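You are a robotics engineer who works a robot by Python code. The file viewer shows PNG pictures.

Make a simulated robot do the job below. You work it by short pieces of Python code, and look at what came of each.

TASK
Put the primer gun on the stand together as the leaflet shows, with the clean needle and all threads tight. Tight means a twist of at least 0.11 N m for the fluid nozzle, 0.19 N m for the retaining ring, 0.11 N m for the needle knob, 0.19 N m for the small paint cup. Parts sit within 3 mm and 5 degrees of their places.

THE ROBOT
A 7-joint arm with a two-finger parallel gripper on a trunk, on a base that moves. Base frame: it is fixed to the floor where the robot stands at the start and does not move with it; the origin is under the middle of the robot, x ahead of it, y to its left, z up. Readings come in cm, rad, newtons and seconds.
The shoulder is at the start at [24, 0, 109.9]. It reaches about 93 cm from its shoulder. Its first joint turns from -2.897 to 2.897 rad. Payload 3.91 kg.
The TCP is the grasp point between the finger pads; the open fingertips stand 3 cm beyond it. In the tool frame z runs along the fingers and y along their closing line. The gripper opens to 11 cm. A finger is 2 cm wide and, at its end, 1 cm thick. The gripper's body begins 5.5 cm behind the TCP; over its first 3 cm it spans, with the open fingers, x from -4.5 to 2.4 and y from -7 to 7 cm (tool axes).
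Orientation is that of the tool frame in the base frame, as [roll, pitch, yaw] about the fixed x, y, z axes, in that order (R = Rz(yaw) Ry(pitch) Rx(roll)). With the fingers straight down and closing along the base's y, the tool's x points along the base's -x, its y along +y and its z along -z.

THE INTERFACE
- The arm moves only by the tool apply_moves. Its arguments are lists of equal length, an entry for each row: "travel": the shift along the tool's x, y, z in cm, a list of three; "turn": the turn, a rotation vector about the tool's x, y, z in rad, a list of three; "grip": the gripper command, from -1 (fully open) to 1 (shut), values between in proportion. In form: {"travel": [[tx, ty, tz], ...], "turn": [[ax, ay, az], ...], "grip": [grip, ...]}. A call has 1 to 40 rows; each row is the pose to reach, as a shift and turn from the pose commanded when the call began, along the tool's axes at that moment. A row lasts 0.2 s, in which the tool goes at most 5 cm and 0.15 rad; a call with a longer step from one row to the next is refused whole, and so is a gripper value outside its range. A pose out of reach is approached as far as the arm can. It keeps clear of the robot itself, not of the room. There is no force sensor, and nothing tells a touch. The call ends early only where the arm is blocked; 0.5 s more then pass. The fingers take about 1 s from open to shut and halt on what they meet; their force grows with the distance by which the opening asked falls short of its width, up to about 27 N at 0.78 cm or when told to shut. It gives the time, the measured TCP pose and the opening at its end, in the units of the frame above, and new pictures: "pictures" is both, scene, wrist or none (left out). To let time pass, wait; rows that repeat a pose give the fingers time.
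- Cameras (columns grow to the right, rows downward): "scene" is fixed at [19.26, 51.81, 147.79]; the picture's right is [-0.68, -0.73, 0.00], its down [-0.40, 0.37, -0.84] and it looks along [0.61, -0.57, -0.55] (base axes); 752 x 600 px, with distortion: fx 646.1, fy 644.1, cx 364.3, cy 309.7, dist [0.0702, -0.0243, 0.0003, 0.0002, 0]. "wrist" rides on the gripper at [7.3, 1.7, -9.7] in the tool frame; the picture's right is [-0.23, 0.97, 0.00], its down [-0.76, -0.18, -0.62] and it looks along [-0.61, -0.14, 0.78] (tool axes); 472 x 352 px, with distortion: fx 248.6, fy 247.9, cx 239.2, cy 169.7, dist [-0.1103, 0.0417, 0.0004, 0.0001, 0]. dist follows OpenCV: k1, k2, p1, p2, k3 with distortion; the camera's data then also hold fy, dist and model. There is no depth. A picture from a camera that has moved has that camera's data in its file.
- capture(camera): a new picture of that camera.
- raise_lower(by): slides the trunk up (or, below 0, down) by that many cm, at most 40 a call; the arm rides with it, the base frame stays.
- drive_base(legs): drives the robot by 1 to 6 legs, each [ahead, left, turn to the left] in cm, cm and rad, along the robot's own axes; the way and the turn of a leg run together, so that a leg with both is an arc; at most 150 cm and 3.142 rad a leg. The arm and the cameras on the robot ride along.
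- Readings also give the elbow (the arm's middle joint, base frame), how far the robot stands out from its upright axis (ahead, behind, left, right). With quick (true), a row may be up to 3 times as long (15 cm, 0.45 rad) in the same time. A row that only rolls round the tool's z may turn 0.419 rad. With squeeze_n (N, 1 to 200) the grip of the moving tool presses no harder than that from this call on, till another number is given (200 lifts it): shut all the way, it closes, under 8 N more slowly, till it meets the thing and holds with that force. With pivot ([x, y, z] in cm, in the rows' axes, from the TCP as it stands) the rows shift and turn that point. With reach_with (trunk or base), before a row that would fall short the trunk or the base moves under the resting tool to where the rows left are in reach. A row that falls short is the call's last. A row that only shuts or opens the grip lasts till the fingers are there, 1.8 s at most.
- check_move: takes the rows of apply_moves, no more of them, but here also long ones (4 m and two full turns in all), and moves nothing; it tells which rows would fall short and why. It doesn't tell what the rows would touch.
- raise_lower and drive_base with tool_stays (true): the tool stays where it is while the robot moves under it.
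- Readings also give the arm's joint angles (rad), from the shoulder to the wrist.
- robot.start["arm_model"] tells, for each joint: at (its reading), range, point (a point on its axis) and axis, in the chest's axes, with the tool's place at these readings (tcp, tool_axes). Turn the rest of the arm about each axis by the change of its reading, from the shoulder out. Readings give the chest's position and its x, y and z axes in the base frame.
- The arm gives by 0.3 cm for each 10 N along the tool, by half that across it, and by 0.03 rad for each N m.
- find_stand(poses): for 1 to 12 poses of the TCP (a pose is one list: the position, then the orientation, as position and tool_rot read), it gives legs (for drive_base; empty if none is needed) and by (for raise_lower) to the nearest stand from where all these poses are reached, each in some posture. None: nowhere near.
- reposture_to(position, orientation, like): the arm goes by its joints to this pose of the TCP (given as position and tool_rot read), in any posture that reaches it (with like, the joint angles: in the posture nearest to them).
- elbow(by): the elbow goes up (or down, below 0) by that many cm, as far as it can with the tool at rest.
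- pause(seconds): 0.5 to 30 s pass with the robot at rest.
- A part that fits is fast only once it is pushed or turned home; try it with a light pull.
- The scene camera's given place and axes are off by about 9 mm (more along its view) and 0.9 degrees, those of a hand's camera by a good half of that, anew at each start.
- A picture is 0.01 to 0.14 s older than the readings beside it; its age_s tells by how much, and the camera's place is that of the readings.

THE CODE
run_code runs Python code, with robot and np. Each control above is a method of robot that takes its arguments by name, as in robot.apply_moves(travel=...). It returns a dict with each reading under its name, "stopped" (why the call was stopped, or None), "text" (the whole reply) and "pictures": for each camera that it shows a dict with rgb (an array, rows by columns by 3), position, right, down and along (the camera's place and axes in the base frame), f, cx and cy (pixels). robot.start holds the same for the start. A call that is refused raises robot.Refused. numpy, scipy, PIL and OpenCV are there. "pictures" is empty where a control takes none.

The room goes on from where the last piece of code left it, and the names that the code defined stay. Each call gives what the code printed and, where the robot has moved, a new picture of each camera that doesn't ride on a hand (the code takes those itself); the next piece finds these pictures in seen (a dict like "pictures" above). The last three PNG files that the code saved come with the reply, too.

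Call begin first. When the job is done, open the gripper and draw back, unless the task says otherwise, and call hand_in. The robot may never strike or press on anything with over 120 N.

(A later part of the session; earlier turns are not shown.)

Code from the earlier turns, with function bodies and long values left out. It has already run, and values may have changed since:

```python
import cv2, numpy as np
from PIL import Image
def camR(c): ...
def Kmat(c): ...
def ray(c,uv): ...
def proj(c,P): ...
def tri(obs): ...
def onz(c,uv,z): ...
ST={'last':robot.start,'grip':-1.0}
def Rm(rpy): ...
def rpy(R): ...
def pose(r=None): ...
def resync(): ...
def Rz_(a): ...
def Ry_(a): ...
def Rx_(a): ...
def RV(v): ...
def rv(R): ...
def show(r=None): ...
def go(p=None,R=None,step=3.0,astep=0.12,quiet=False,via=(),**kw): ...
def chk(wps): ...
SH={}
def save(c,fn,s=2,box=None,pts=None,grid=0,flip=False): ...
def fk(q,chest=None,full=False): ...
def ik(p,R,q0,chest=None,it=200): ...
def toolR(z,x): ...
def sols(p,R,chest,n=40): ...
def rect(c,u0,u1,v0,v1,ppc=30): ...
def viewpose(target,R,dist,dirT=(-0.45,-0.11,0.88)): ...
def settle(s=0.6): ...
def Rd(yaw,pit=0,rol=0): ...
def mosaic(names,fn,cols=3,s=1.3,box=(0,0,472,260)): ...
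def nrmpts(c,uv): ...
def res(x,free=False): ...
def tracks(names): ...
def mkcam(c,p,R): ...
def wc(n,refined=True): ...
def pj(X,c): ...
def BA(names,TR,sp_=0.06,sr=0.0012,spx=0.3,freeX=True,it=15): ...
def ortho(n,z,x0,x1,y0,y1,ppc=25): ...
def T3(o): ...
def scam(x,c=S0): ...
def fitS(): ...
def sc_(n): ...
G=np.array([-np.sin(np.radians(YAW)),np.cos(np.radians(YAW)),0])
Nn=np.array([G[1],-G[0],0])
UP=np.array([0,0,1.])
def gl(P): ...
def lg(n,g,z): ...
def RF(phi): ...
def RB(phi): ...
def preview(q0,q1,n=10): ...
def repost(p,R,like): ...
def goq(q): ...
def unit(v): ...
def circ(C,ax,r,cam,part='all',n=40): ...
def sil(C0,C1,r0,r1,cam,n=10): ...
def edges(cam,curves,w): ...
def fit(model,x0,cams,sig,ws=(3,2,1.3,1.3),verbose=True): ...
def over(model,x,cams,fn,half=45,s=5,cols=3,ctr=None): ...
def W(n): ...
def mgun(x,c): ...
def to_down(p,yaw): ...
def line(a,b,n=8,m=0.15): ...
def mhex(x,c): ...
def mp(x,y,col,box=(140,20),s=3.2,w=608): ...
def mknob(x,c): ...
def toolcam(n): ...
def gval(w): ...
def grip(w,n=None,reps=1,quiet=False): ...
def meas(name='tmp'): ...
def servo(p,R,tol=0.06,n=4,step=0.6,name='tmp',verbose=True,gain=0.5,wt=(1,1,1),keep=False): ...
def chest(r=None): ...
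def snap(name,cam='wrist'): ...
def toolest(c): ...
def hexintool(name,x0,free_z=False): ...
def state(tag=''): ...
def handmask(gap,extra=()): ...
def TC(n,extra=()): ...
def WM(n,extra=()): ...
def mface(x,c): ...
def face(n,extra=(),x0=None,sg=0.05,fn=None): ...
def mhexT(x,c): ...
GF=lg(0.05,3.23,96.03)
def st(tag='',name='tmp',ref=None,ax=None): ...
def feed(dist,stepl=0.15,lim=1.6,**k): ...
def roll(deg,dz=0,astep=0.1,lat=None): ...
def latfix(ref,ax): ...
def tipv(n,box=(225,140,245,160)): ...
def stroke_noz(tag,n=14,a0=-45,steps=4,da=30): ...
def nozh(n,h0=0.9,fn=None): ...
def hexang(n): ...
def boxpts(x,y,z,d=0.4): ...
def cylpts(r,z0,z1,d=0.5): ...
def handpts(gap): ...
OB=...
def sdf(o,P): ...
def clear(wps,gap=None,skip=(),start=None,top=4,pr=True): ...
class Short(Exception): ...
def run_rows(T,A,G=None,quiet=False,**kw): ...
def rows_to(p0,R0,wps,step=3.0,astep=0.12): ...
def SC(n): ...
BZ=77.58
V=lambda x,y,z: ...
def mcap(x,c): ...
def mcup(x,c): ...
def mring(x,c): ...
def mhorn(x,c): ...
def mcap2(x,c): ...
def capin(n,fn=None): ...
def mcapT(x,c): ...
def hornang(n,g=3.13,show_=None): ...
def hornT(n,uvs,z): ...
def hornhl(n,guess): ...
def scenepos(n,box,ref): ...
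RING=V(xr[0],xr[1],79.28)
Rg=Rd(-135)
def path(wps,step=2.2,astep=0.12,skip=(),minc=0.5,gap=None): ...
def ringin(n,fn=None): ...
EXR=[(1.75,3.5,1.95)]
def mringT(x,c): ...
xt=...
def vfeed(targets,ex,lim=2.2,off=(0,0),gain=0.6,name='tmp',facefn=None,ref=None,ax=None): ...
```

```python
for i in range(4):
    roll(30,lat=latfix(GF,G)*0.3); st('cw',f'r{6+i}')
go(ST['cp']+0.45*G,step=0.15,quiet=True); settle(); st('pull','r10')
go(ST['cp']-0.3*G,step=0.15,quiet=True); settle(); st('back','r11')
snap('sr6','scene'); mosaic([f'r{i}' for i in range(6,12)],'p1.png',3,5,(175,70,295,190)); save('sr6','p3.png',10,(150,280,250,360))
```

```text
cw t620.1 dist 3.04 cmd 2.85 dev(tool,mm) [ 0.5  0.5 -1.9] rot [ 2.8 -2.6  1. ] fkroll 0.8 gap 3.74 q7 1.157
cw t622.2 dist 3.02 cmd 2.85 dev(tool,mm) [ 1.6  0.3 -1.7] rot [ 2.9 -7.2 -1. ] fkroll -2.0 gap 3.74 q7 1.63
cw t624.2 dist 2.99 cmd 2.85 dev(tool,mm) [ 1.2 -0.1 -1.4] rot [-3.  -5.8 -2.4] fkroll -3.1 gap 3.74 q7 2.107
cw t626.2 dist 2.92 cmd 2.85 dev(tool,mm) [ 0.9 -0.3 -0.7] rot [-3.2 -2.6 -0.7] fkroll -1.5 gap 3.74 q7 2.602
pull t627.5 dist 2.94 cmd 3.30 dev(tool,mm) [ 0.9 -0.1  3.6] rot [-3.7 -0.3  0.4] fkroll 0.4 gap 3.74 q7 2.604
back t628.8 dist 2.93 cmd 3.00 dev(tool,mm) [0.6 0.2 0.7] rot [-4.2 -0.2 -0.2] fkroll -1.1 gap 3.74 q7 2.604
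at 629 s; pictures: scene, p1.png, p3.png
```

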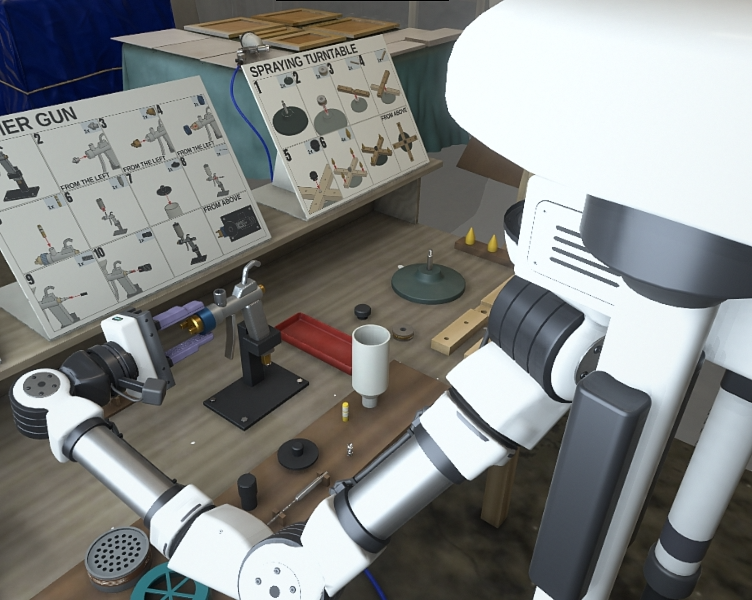

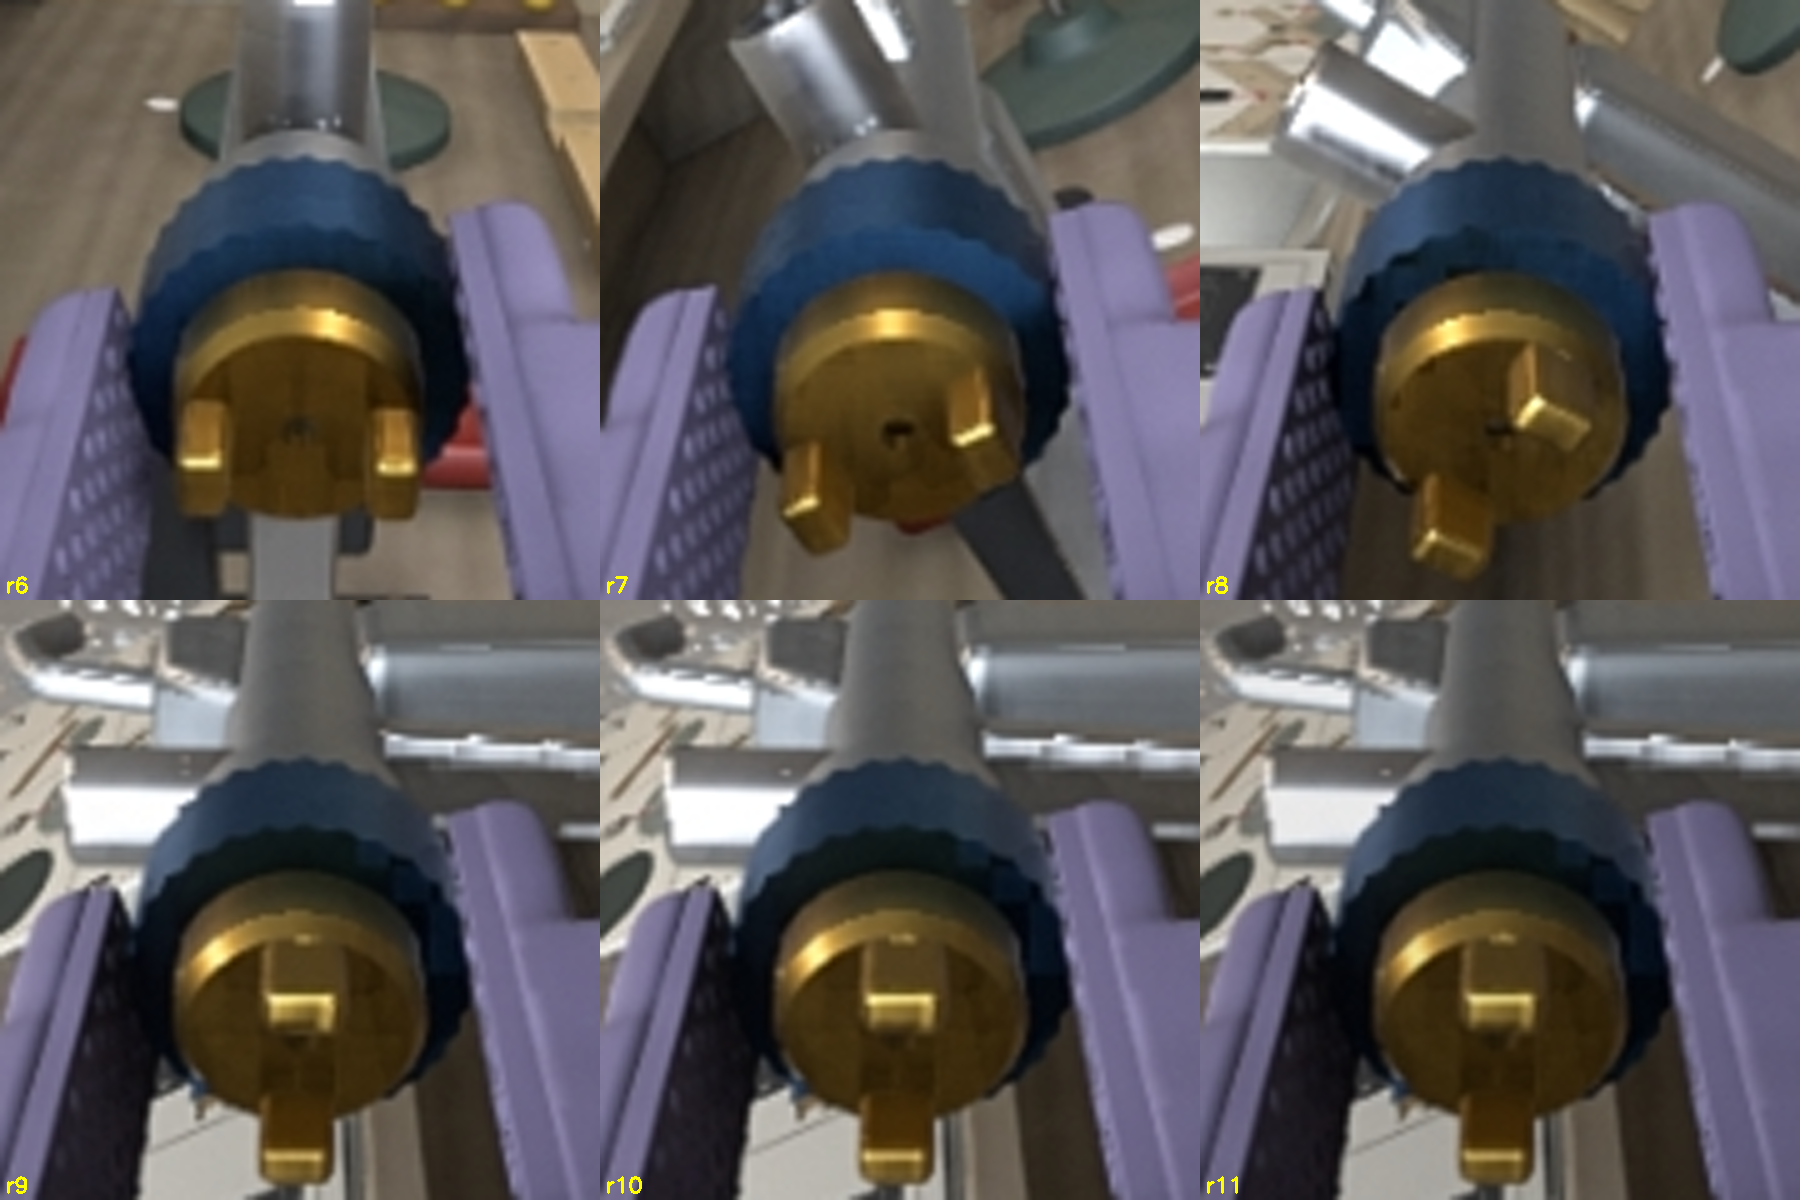

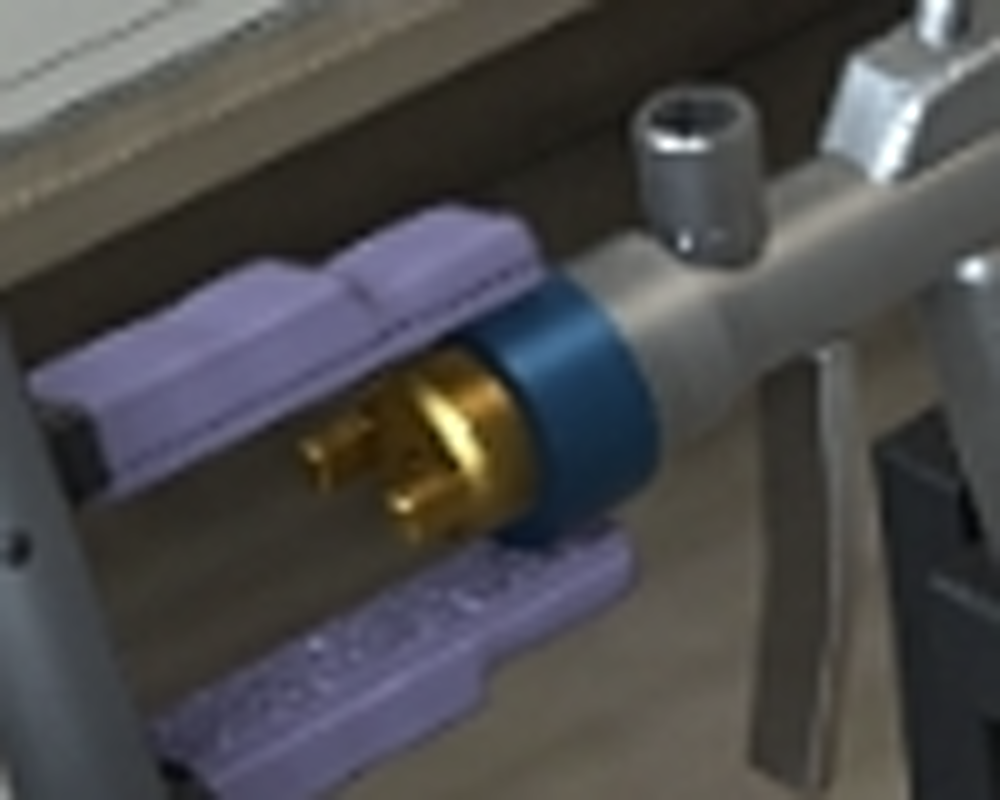

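```python
def knurl(n,z,r,N=None,span=(-40,66)):
    c=toolcam(n); best=[]
    th=np.radians(np.linspace(*span,160)); P=np.c_[r*np.cos(th),r*np.sin(th),np.full(160,z)]
    c['usemask']=False; e,nn,w_=edges(c,[P],3); dv=((e-proj(c,P))*nn).sum(1); dv-=np.polyval(np.polyfit(th,dv,4),th); dv=np.clip(dv,-.7,.7)
    Ns=[N] if N else range(16,60); F=[(w_*dv*np.exp(-1j*k*th)).sum()/w_.sum() for k in Ns]; k=int(np.argmax(np.abs(F)))
    return list(Ns)[k],round(abs(F[k]),2),round(-np.degrees(np.angle(F[k]))/list(Ns)[k],1)
for n in ['r1','r3','r5','r6','r7','r8','r9']: print(n,knurl(n,3.46,1.9),knurl(n,3.46,1.9,36))
def ringg(n,g0):
    c=SC(n); m=lambda x,c:[circ(GF+(x[0]-1.7)*G,G,1.9,c,'near')[4:-4]]
    return round(float(fit(m,[g0],[c],[.3],verbose=False,ws=(2,1.3))[0]),2)
print(ringg('sr6',1.2)); RG=[ringg('sr6',1.2)]
def stroke_ring(tag,n=14,a0=-75,das=(53,53,54)):
    grip(4.7,quiet=True); d0=RG[-1]+1.78
    go(GF+d0*G,RF(0),astep=0.145,quiet=True); go(GF+d0*G,RF(a0),astep=0.145,quiet=True); settle()
    grip(0,n=n,quiet=True); snap(tag+'c'); out=[knurl(tag+'c',3.46,1.9,NK)[2]]; lag=[]
    for i,da in enumerate(das):
        roll(da,dz=0.02); c=snap(f'{tag}{i}'); out.append(knurl(f'{tag}{i}',3.46,1.9,NK)[2]); lag.append(round(rv(ST['cR'].T@toolest(c)[1])[2]*1e3,1))
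    snap('s'+tag,'scene'); RG.append(ringg('s'+tag,RG[-1]-0.06)); print(tag,'knurl',out,'lag',lag,'ring front at',RG[-1],'gap',c['gap'],'q7',c['q'][6])
    return out,lag
NK=knurl('r3',3.46,1.9)[0]
clear([(GF+2.5*G,RF(0)),(GF+2.5*G,RF(-75))],gap=4.7,skip=('noz','gun'))
for j in range(3):
    o,lag=stroke_ring(f'u{j}')
    if min(lag)<-9: break
mosaic([f'u{j}c']+[f'u{j}{i}' for i in range(3)],'p1.png',4,4,(175,70,295,190)); save(f'su{j}','p3.png',10,(150,280,250,360))
```

```text
r1 (30, np.float64(0.16), np.float64(0.6)) (36, np.float64(0.04), np.float64(-3.0))
r3 (31, np.float64(0.1), np.float64(1.2)) (36, np.float64(0.07), np.float64(-2.3))
r5 (30, np.float64(0.19), np.float64(-1.5)) (36, np.float64(0.02), np.float64(-4.1))
r6 (30, np.float64(0.17), np.float64(-2.0)) (36, np.float64(0.02), np.float64(-3.6))
r7 (30, np.float64(0.16), np.float64(-2.2)) (36, np.float64(0.01), np.float64(4.9))
r8 (17, np.float64(0.16), np.float64(-5.0)) (36, np.float64(0.02), np.float64(-2.3))
r9 (30, np.float64(0.12), np.float64(-2.7)) (36, np.float64(0.05), np.float64(3.6))
1.23
clearance [('wrist-resp', 3.51), ('body-shelf', 3.94), ('fing-stand', 4.25), ('cam-leaf', 4.81)]
u0 knurl [np.float64(3.6), np.float64(4.3), np.float64(2.9), np.float64(3.9)] lag [np.float64(-0.9), np.float64(3.0), np.float64(-1.3)] ring front at 1.16 gap 3.76 q7 2.756
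u1 knurl [np.float64(-4.8), np.float64(-5.6), np.float64(-5.8), np.float64(1.2)] lag [np.float64(2.5), np.float64(1.5), np.float64(3.2)] ring front at 1.09 gap 3.74 q7 2.763
u2 knurl [np.float64(2.0), np.float64(2.0), np.float64(5.2), np.float64(0.1)] lag [np.float64(3.8), np.float64(-1.4), np.float64(-3.9)] ring front at 1.02 gap 3.76 q7 2.761
at 682 s; pictures: scene, p1.png, p3.png
```

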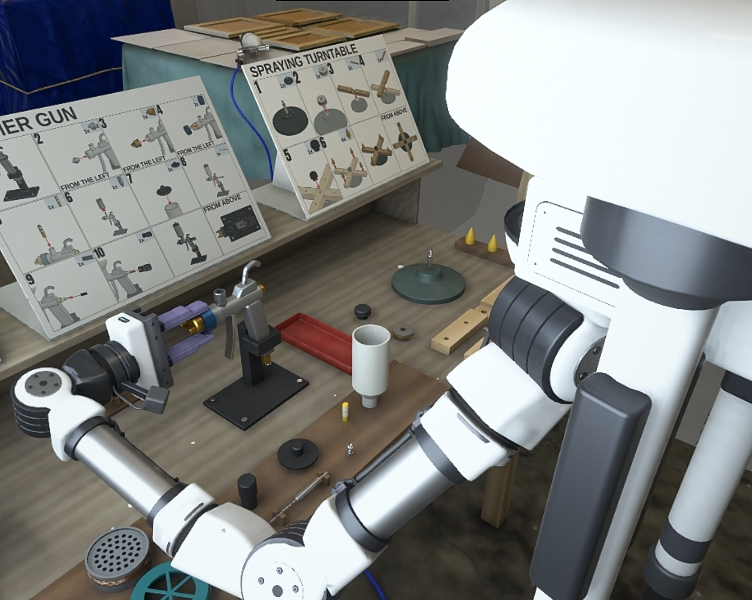

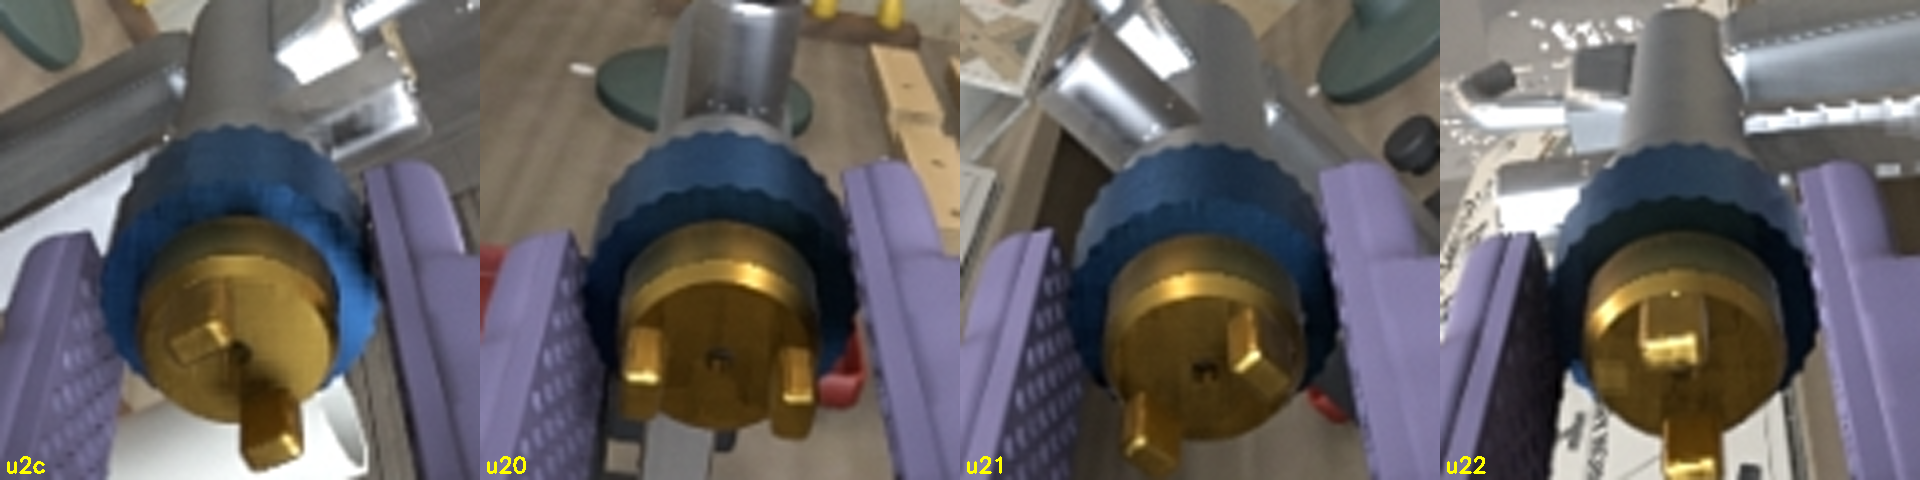

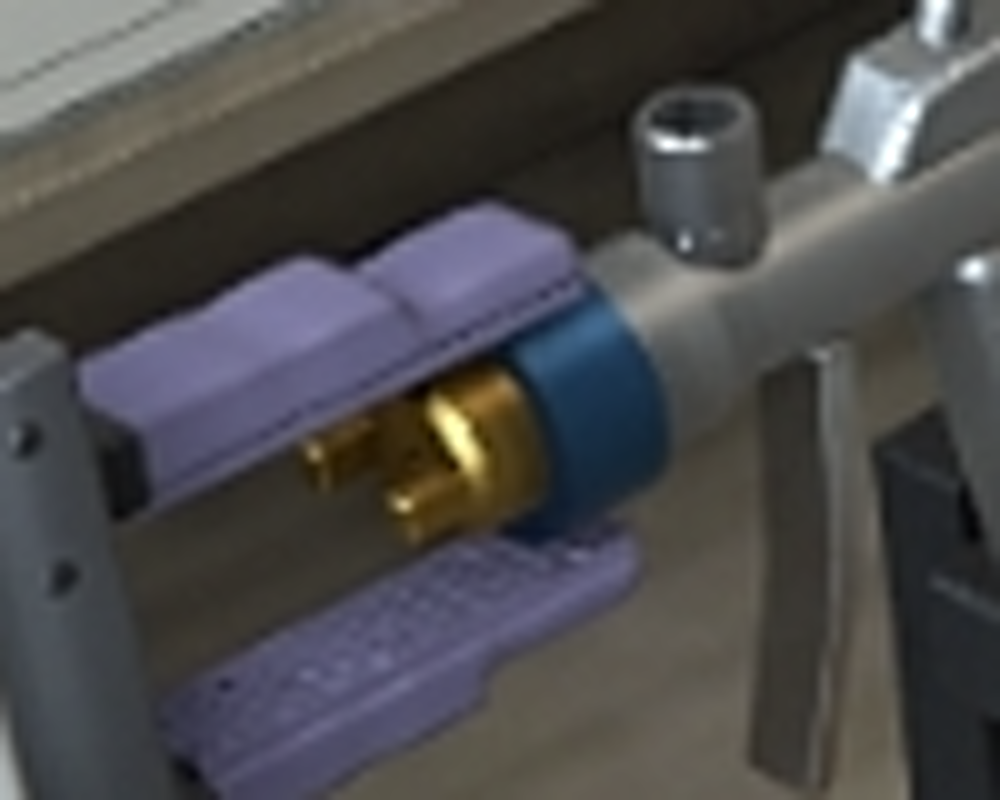

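```python
NK=30
def knurl(n,z,r,N=30,span=(-40,66)):
    c=toolcam(n); c['usemask']=False
    th=np.radians(np.linspace(*span,160)); m=lambda x,c:[np.c_[x[0]+r*np.cos(th),x[1]+r*np.sin(th),np.full(160,z)]]
    x=fit(m,[0,0],[c],[.2,.05],verbose=False,ws=(4,2.5)); P=m(x,c)[0]
    e,nn,w_=edges(c,[P],1.5); dv=((e-proj(c,P))*nn).sum(1); dv-=np.polyval(np.polyfit(th,dv,4),th); dv=np.clip(dv,-.7,.7)
    F=(w_*dv*np.exp(-1j*N*th)).sum()/w_.sum()
    return round(float(x[0]),2),round(float(abs(F)),2),round(float(-np.degrees(np.angle(F))/N),1)
for j in range(3): print([knurl(f'u{j}{k}',3.46,1.9) for k in 'c012'])
for j in range(3,9):
    o,lag=stroke_ring(f'u{j}')
    if min(lag)<-9 or RG[-2]-RG[-1]<0.03: break
mosaic([f'u{j}c']+[f'u{j}{i}' for i in range(3)],'p1.png',4,4,(175,70,295,190)); save(f'su{j}','p3.png',10,(150,280,250,360))
```

```text
[(0.05, 0.16, 3.7), (-0.01, 0.12, 3.7), (-0.11, 0.13, 2.2), (-0.12, 0.16, 2.1)]
[(0.01, 0.12, -5.6), (0.01, 0.15, 5.4), (-0.25, 0.15, -2.0), (-0.23, 0.15, -1.0)]
[(-0.01, 0.18, 1.6), (-0.1, 0.13, -1.0), (-0.25, 0.14, 4.3), (-0.18, 0.05, -3.0)]
u3 knurl [-4.8, 5.4, -2.5, -1.8] lag [np.float64(5.3), np.float64(4.6), np.float64(3.2)] ring front at 0.98 gap 3.76 q7 2.763
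u4 knurl [1.7, 2.8, 3.1, 2.9] lag [np.float64(-1.9), np.float64(5.0), np.float64(-1.4)] ring front at 0.91 gap 3.75 q7 2.754
u5 knurl [-5.8, -5.9, 1.6, 2.3] lag [np.float64(1.7), np.float64(3.9), np.float64(3.8)] ring front at 0.84 gap 3.74 q7 2.759
u6 knurl [1.2, 2.0, -0.4, -5.7] lag [np.float64(-3.7), np.float64(2.7), np.float64(-3.4)] ring front at 0.83 gap 3.88 q7 2.749
at 751 s; pictures: scene, p1.png, p3.png
```

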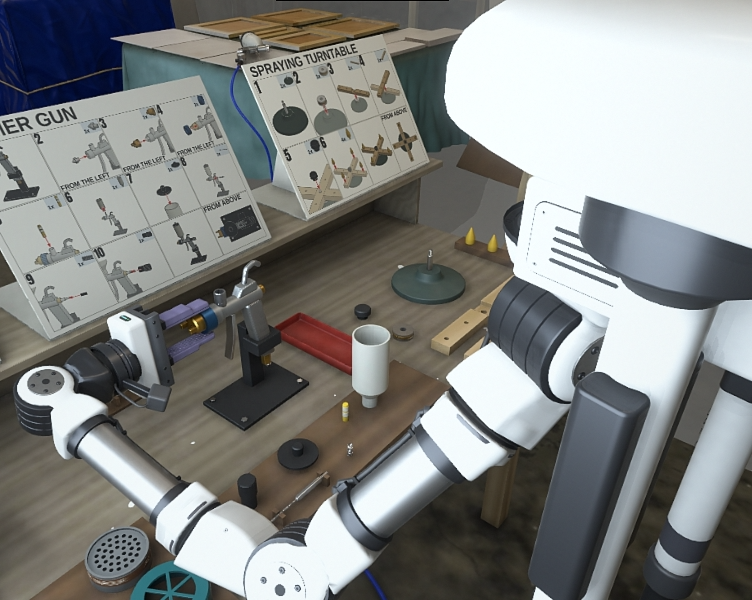

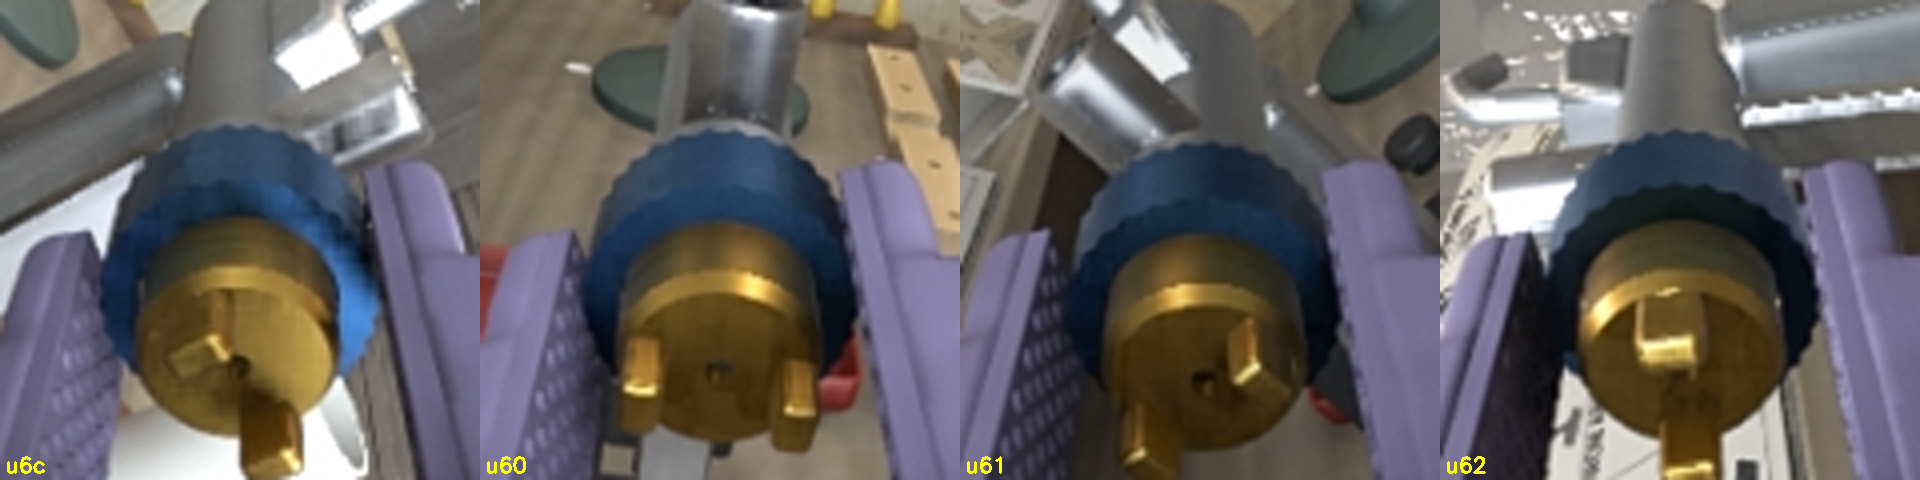

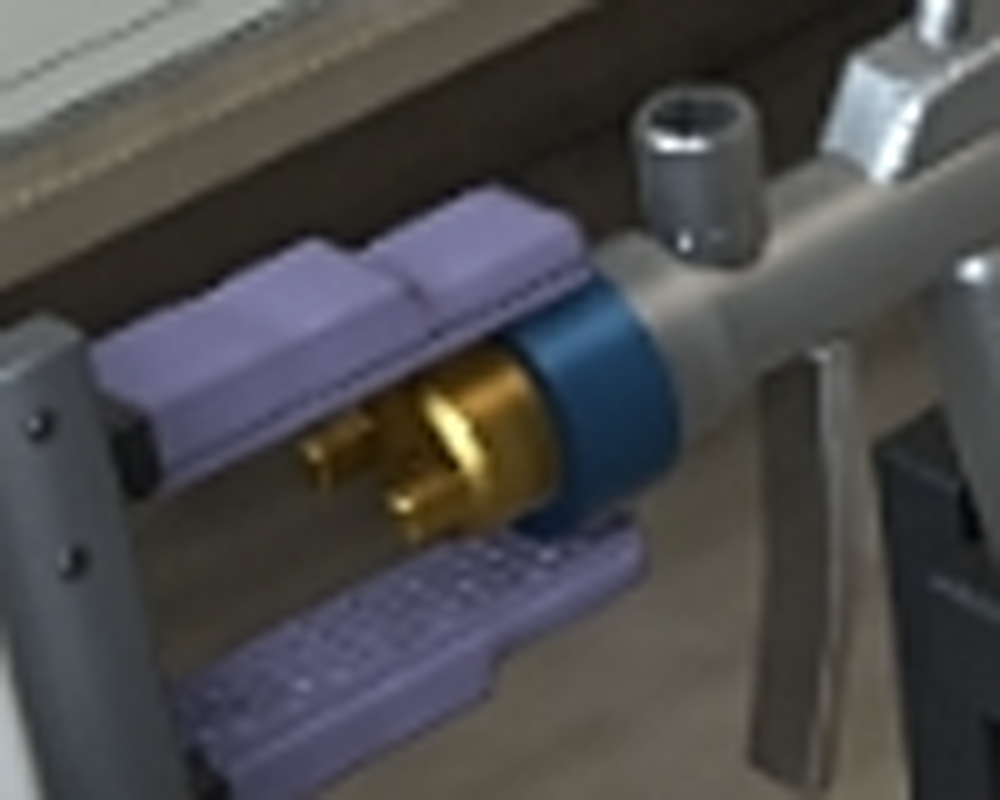

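```python
grip(4.7,quiet=True); go(GF+2.5*G,RF(20),astep=0.12,quiet=True); go(GF+2.5*G,RF(-34),astep=0.1,quiet=True); settle(); go(None,RF(-30),astep=0.03,quiet=True); settle(); st('open','v0')
def wang(n,z,r,N):
    k=knurl(n,z,r,N); R=W(n)['T'][1]; phi=np.degrees(np.arctan2(R[:,0]@(-Nn),R[:,0]@UP)); return k,round((phi+k[2])%(360/N),1)
print(wang('v0',3.37,1.9,30))
grip(0,n=30,quiet=True); st('closed','v1'); print(wang('v1',3.37,1.9,30))
for i in range(10):
    roll(3,astep=0.03); st('cw',f'v{i+2}'); print('     ',wang(f'v{i+2}',3.37,1.9,30))
```

```text
open t759.7 dist 2.30 cmd 2.50 dev(tool,mm) [0.6 1.2 2. ] rot [-3.6 -3.  -2.7] fkroll -3.6 gap 4.65 q7 0.895
((-0.09, 0.13, -0.4), np.float64(5.4))
closed t761.2 dist 2.33 cmd 2.50 dev(tool,mm) [ 0.6 -0.3  1.7] rot [ 3.9 -1.6 -2. ] fkroll -2.4 gap 3.8 q7 0.895
((-0.1, 0.12, 0.3), np.float64(6.2))
cw t762.5 dist 2.34 cmd 2.50 dev(tool,mm) [ 0.2 -0.4  1.6] rot [ 2.9 -4.6 -3. ] fkroll -3.1 gap 3.79 q7 0.941
      ((-0.07, 0.15, -2.5), np.float64(6.3))
cw t763.7 dist 2.35 cmd 2.50 dev(tool,mm) [ 1.  -0.2  1.5] rot [ 3.8 -2.4 -2.1] fkroll -1.9 gap 3.74 q7 0.986
      ((-0.09, 0.17, -5.6), np.float64(6.3))
cw t765.0 dist 2.31 cmd 2.50 dev(tool,mm) [ 0.9 -0.3  1.9] rot [ 2.7 -4.7 -7.5] fkroll -7.7 gap 3.72 q7 1.028
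      ((-0.11, 0.13, 3.8), np.float64(6.4))
cw t766.1 dist 2.39 cmd 2.50 dev(tool,mm) [ 1.4 -0.3  1.1] rot [  4.2  -2.1 -12.6] fkroll -12.6 gap 3.72 q7 1.068
      ((-0.11, 0.14, 3.5), np.float64(8.8))
cw t767.2 dist 2.34 cmd 2.50 dev(tool,mm) [ 0.7 -0.5  1.6] rot [  4.8  -4.4 -16.7] fkroll -17.5 gap 3.72 q7 1.112
      ((-0.11, 0.14, 3.0), np.float64(11.0))
cw t768.4 dist 2.36 cmd 2.50 dev(tool,mm) [ 0.4 -0.5  1.4] rot [  6.   -3.9 -14.9] fkroll -14.5 gap 3.72 q7 1.161
      ((-0.09, 0.15, 2.6), np.float64(1.7))
cw t769.6 dist 2.36 cmd 2.50 dev(tool,mm) [ 0.8 -0.7  1.4] rot [  3.4  -2.  -18.2] fkroll -17.4 gap 3.71 q7 1.206
      ((-0.1, 0.14, -0.2), np.float64(1.8))
cw t770.7 dist 2.34 cmd 2.50 dev(tool,mm) [ 0.8 -0.7  1.6] rot [ -1.5  -0.3 -12. ] fkroll -12.3 gap 3.76 q7 1.26
      ((-0.11, 0.14, -3.6), np.float64(1.7))
cw t771.8 dist 2.36 cmd 2.50 dev(tool,mm) [ 1.7 -0.3  1.4] rot [  1.4  -1.1 -14.7] fkroll -14.3 gap 3.81 q7 1.302
      ((-0.15, 0.13, 5.8), np.float64(2.0))
cw t772.9 dist 2.40 cmd 2.50 dev(tool,mm) [ 1.5 -0.3  1. ] rot [ 4.7 -3.3 -6.1] fkroll -7.3 gap 3.85 q7 1.354
      ((-0.16, 0.13, 1.9), np.float64(1.6))
at 773 s; pictures: scene
```

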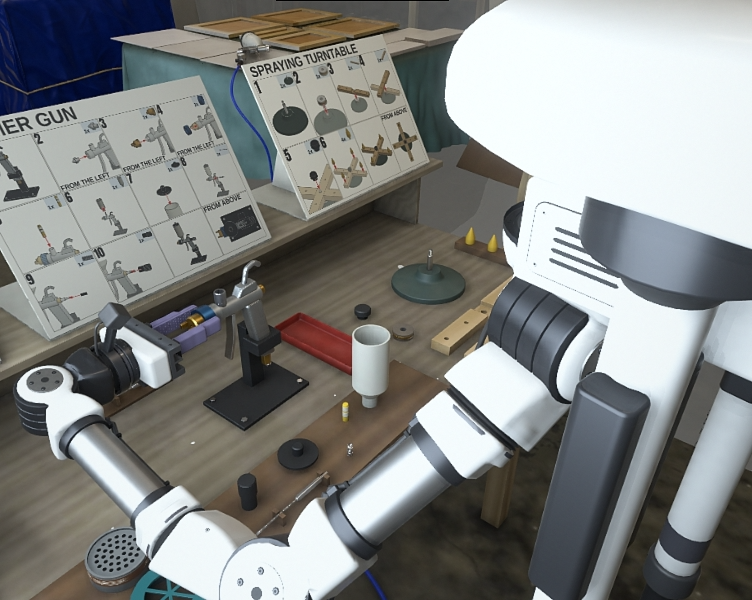

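```python
go(None,RF(-13),astep=0.05,quiet=True) if False else None
grip(5.5,quiet=True); go(GF+7*G,ST['cR'],step=0.8,quiet=True); go(None,RF(-13),quiet=True); settle(); st('back','v20'); snap('sv20','scene')
OB['noz']=('b',(-1.9,2.0),(2.2,6.5),(94.1,98))
c=W('v20'); uu=proj(c,[GF+3.15*G+sg*0.96*Nn+0.3*UP for sg in(1,-1)]); h=hornhl('v20',uu); print('horn tilt',hornT('v20',h,3.8), 'before ring',hornT('j12',hornhl('j12',proj(W('j12'),[GF+3.15*G+sg*0.96*Nn+0.3*UP for sg in(1,-1)])),3.7))
save('v20','p3.png',6,(180,40,290,170))
def mfil(x,c):
    cx,cy,zt,r=x; return [circ(V(cx,cy,zt),UP,r-0.03,c,'far',n=24)]+sil(V(cx,cy,BZ+0.2),V(cx,cy,zt-0.2),r,r,c,12)+[circ(V(cx,cy,BZ),UP,r,c,'near',n=16)]
cf=[WM(n) for n in ['i5','i6','i7','d8','d7']]+[SC('S0')]
xf=fit(mfil,[75.35,1.8,80.8,0.42],cf,[.3]*4); over(mfil,xf,cf,'p1.png',22,11)
def minl(x,c):
    n,g,z,r,ri=x; I=lg(n,g,z); cv=sil(I-0.25*UP,I-1.3*UP,r,r,c,8)
    if c['position'][2]>z+3: cv+=[circ(I,UP,ri,c,n=24)]
    return cv
ci=[WM(n) for n in ['f1','f2','f3','f4','f5','d1','d2','d3','d4','e1','e4']]
xi=fit(minl,[0.05,0,99.2,0.8,0.56],ci,[.3]*5,ws=(2,1.3)); over(minl,xi,ci,'p2.png',28,7,4)
```

```text
back t777.0 dist 6.86 cmd 7.00 dev(tool,mm) [1.5 1.5 1.4] rot [-0.4 -3.5  2.6] fkroll 2.4 gap 5.51 q7 1.199
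horn tilt (np.float64(103.5), np.float64(-0.7)) before ring (np.float64(103.4), np.float64(-0.3))
fit [75.374  1.731 80.687  0.458] sd [0.006 0.005 0.022 0.004] med 0.2 264
fit [ 0.072 -0.002 99.204  0.828  0.602] sd [0.004 0.006 0.006 0.004 0.005] med 0.34 372
at 777 s; pictures: scene, p3.png, p1.png, p2.png
```

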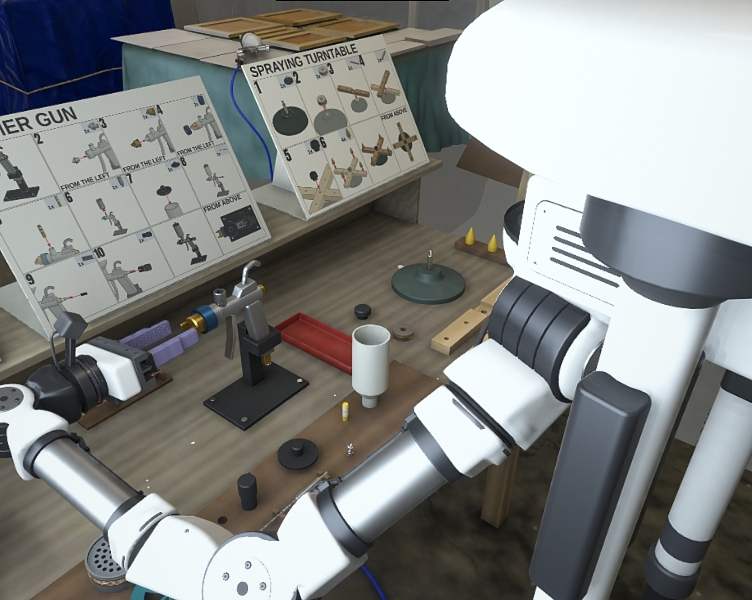

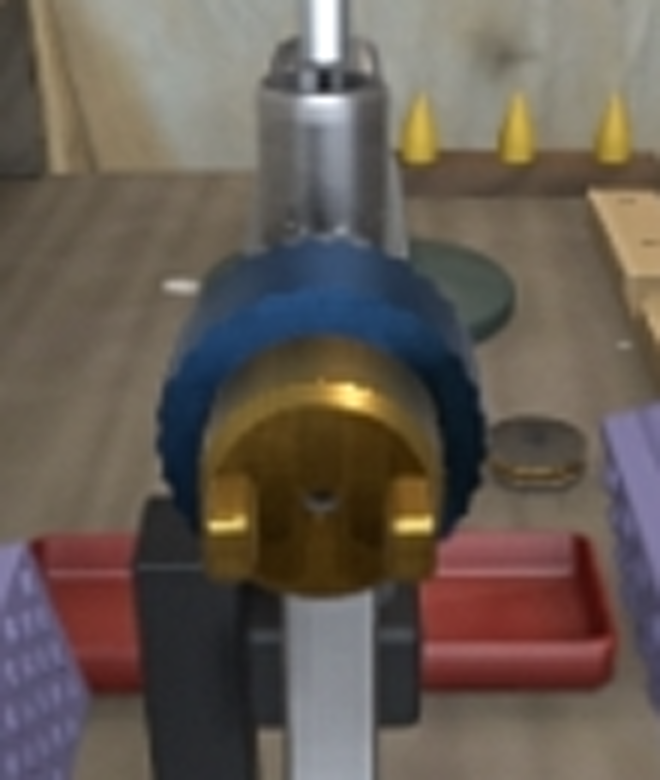

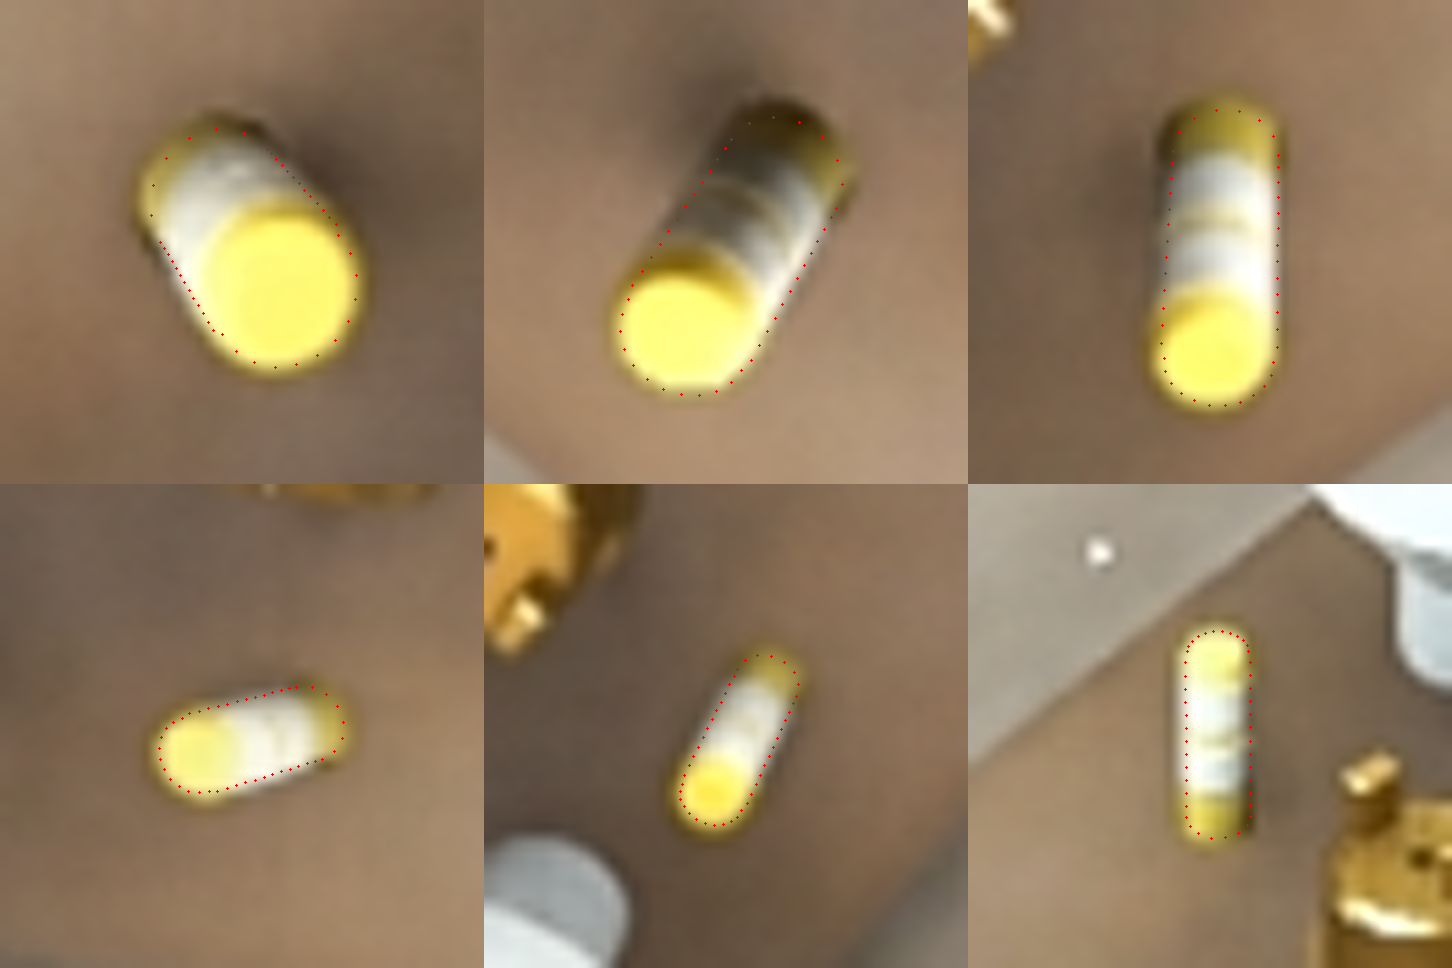

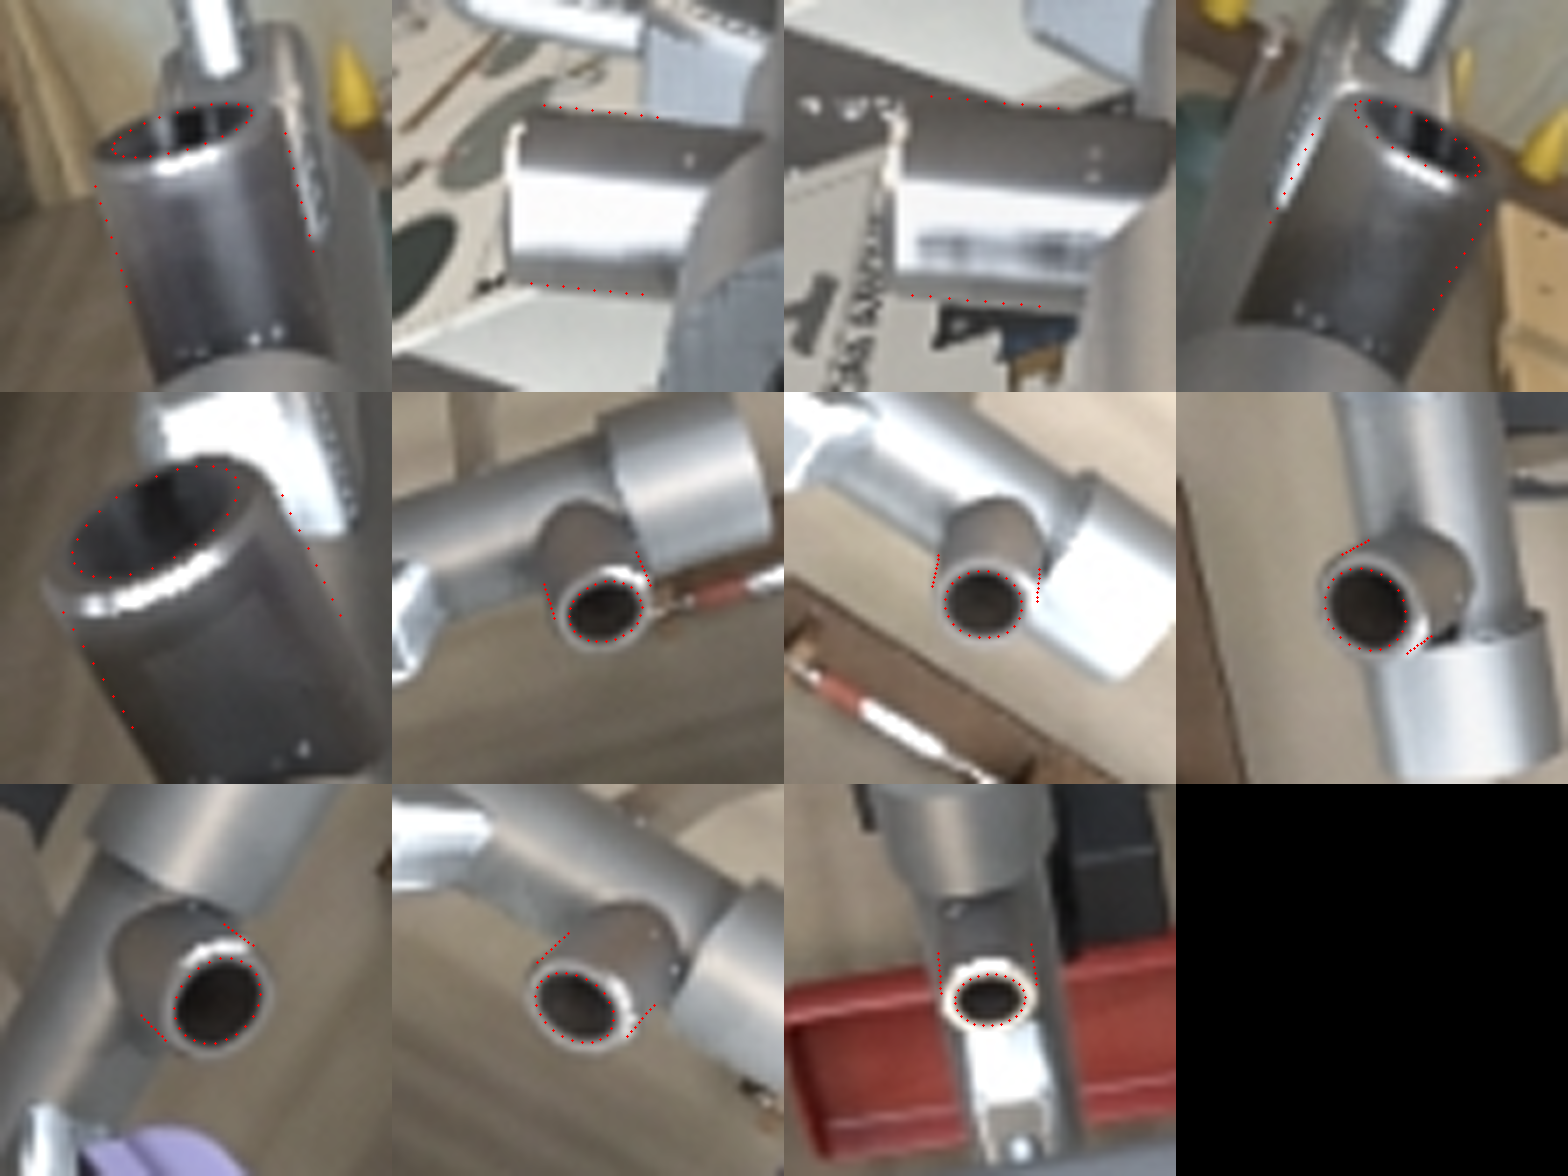

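```python
FIL=V(75.37,1.73,80.7); Rg=Rd(98.4,-22); GP=V(0,0,2.3)
def tcp_for(P,R,gp): return np.array(P,float)-R@gp
pg=tcp_for(FIL+[0,0,-0.75],Rg,GP)
OB['filter']=('v',75.37,1.73,0.5,77.5,80.7)
clear([(pg,Rg)],gap=2.0,skip=('filter',),start=(pg+[0,0,15],Rg))
path([(GF+11*G,RF(0)),(lg(-6,17,106),RF(0)),([75,14,101],Rd(98.4,-22)),(pg+[0,0,8],Rg)])
grip(2.2,quiet=True); go(pg+[0,0,2.6],Rg,step=0.5,quiet=True); settle(); state()
def mfil2(x,c): return [circ(V(x[0],x[1],80.7),UP,0.46,c,'far',n=24)]+sil(V(x[0],x[1],BZ+0.2),V(x[0],x[1],80.5),.48,.48,c,8)
def filin(n,fn=None):
    c=WM(n); x=fit(mfil2,FIL[:2],[c],[.3,.3],verbose=False,ws=(3,2,1.3)); p,R=c['T']
    if fn: over(mfil2,x,[c],fn,40,8)
    return V(x[0],x[1],79.95)-(p+R@GP),x
d,x=filin('tmp','p1.png'); print(d,x); save('tmp','p2.png',2)
```

```text
clearance [('fing-board', 1.35), ('fing-cup', 1.45), ('cam-cup', 2.08), ('fing-table', 2.93)]
clearance [('fing-cup', 1.97), ('fing-noz', 2.16), ('wrist-resp', 3.03), ('body-shelf', 5.15)]
at [75.26, 2.28, 90.14] q [-1.358, 1.304, 1.616, 2.372, 1.639, 1.382, 0.424] elbow [51.81, 37.75, 104.3]
 p [75.16  2.59 84.76] p-cmd(tool,mm) [ 0.1  0.8 -0.8] fk-cmd [ 0.3  1.1 -0.5] rot(mrad) [ 2.6 -3.3  1.2] gap 2.21 chest z 113.76
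[ 0.05   0.007 -2.678] [75.342  1.75 ]
at 789 s; pictures: scene, p1.png, p2.png
```

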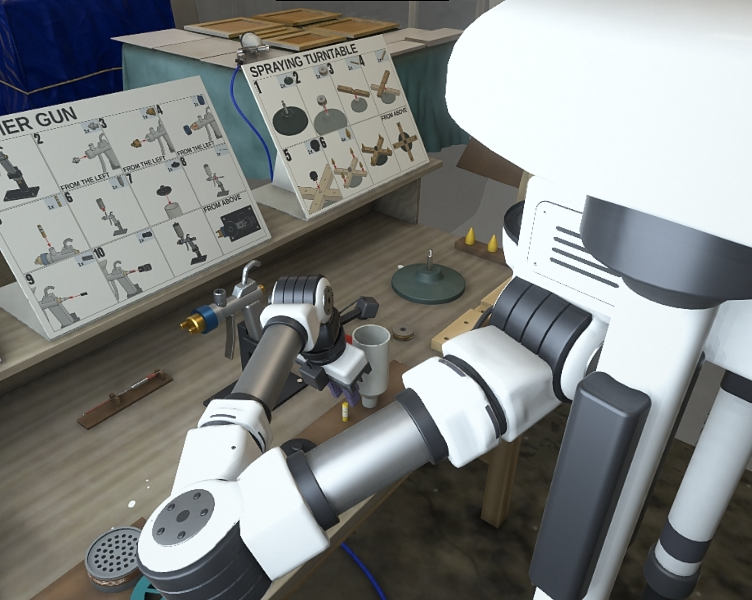

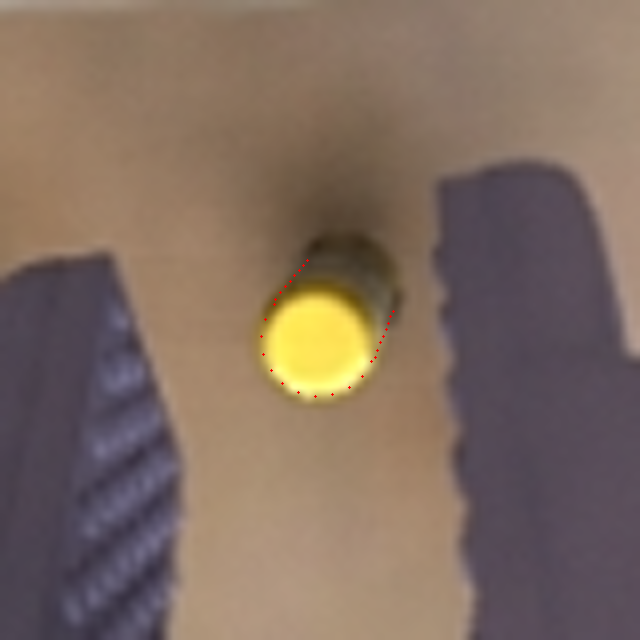

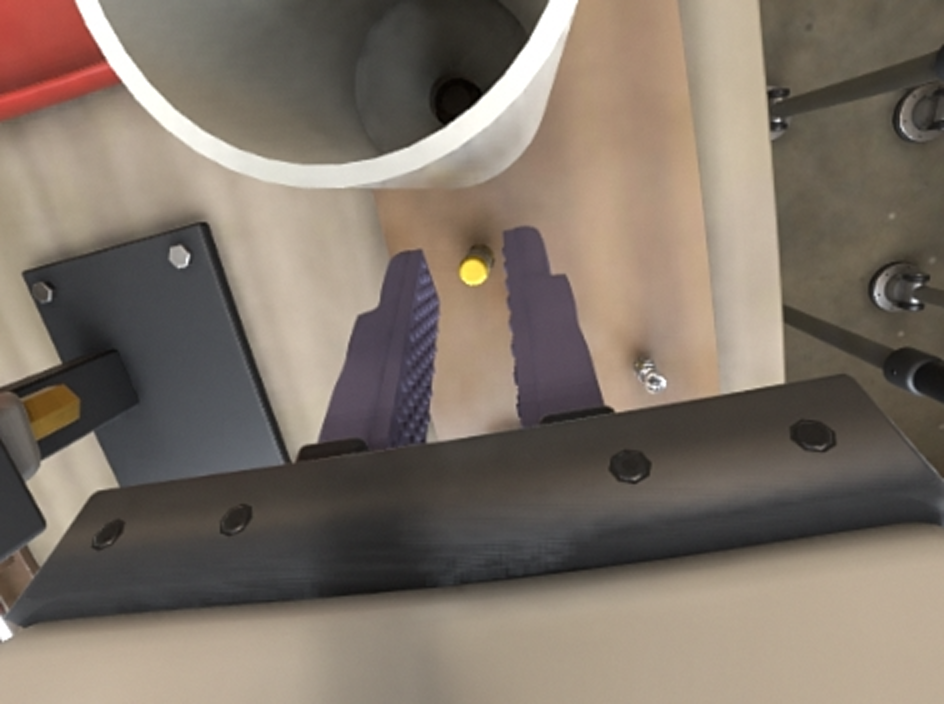

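```python
go(ST['cp']+d*[0.6,0.6,0.7],step=0.25,quiet=True); settle(); state(); d,x=filin('tmp'); print(d,x)
go(ST['cp']+d*[0.6,0.6,1.0],step=0.2,quiet=True); settle(); state(); d,x=filin('tmp'); print(d,x)
for k in range(2):
    if max(abs(d[:2]))>0.05:
        go(ST['cp']+d*[0.7,0.7,0],step=0.2,quiet=True); settle(); state(); d,x=filin('tmp'); print(d,x)
SH['w0']=SH['tmp']
grip(0,n=12,quiet=True); state('closed'); SH['w1']=SH['tmp']; pF,RFil=toolest(SH['w1'])
ks=['w0','w1']
for i in range(4):
    go(ST['cp']+[0,0,0.35],step=0.07,quiet=True); settle(0.5); state('up'); SH[f'w{i+2}']=SH['tmp']; ks.append(f'w{i+2}'); snap(f'sw{i}','scene')
mosaic(ks,'m.png',3,7,(195,100,275,180))
Image.fromarray(np.hstack([save(f'sw{i}',None,8,(320,380,370,440)) for i in range(4)])).save('p1.png')
```

```text
p [75.18  2.55 82.88] p-cmd(tool,mm) [ 0.4  0.9 -0.6] fk-cmd [ 0.6  0.9 -0.3] rot(mrad) [ 3.4 -2.8  2.3] gap 2.21 chest z 113.76
[ 0.033 -0.009 -0.796] [75.349  1.7  ]
 p [75.09  2.6  82.25] p-cmd(tool,mm) [ 0.5  1.9 -2.4] fk-cmd [ 0.5  1.8 -1.9] rot(mrad) [ 2.5 -2.6  1.5] gap 2.21 chest z 113.79
[ 0.116 -0.093 -0.168] [75.342  1.66 ]
 p [75.2   2.5  82.25] p-cmd(tool,mm) [ 0.8  1.8 -2.2] fk-cmd [ 0.7  1.4 -2. ] rot(mrad) [ 3.3 -2.8  1.4] gap 2.21 chest z 113.79
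[ 0.037  0.03  -0.165] [75.365  1.684]
closed p [75.2   2.5  82.25] p-cmd(tool,mm) [ 0.8  1.8 -2.2] fk-cmd [ 0.7  1.4 -2. ] rot(mrad) [ 3.3 -2.8  1.4] gap 0.85 chest z 113.79
up p [75.28  2.52 82.56] p-cmd(tool,mm) [ 0.6  1.  -1.8] fk-cmd [ 1.   0.8 -1.6] rot(mrad) [ 3.3 -2.9  1.6] gap 0.85 chest z 113.79
up p [75.29  2.48 82.83] p-cmd(tool,mm) [ 0.7  0.9 -1. ] fk-cmd [ 1.   0.4 -0.7] rot(mrad) [ 2.9 -3.2  2.1] gap 0.85 chest z 113.8
up p [75.3   2.52 83.1 ] p-cmd(tool,mm) [-0.   0.7 -0.4] fk-cmd [ 0.5  0.5 -0.2] rot(mrad) [ 3.  -3.5  2.3] gap 0.85 chest z 113.79
up p [75.38  2.39 83.45] p-cmd(tool,mm) [1.3 0.1 0.1] fk-cmd [ 1.9  0.3 -0.2] rot(mrad) [ 2.8 -2.6  1.8] gap 0.85 chest z 113.79
at 803 s; pictures: scene, m.png, p1.png
```

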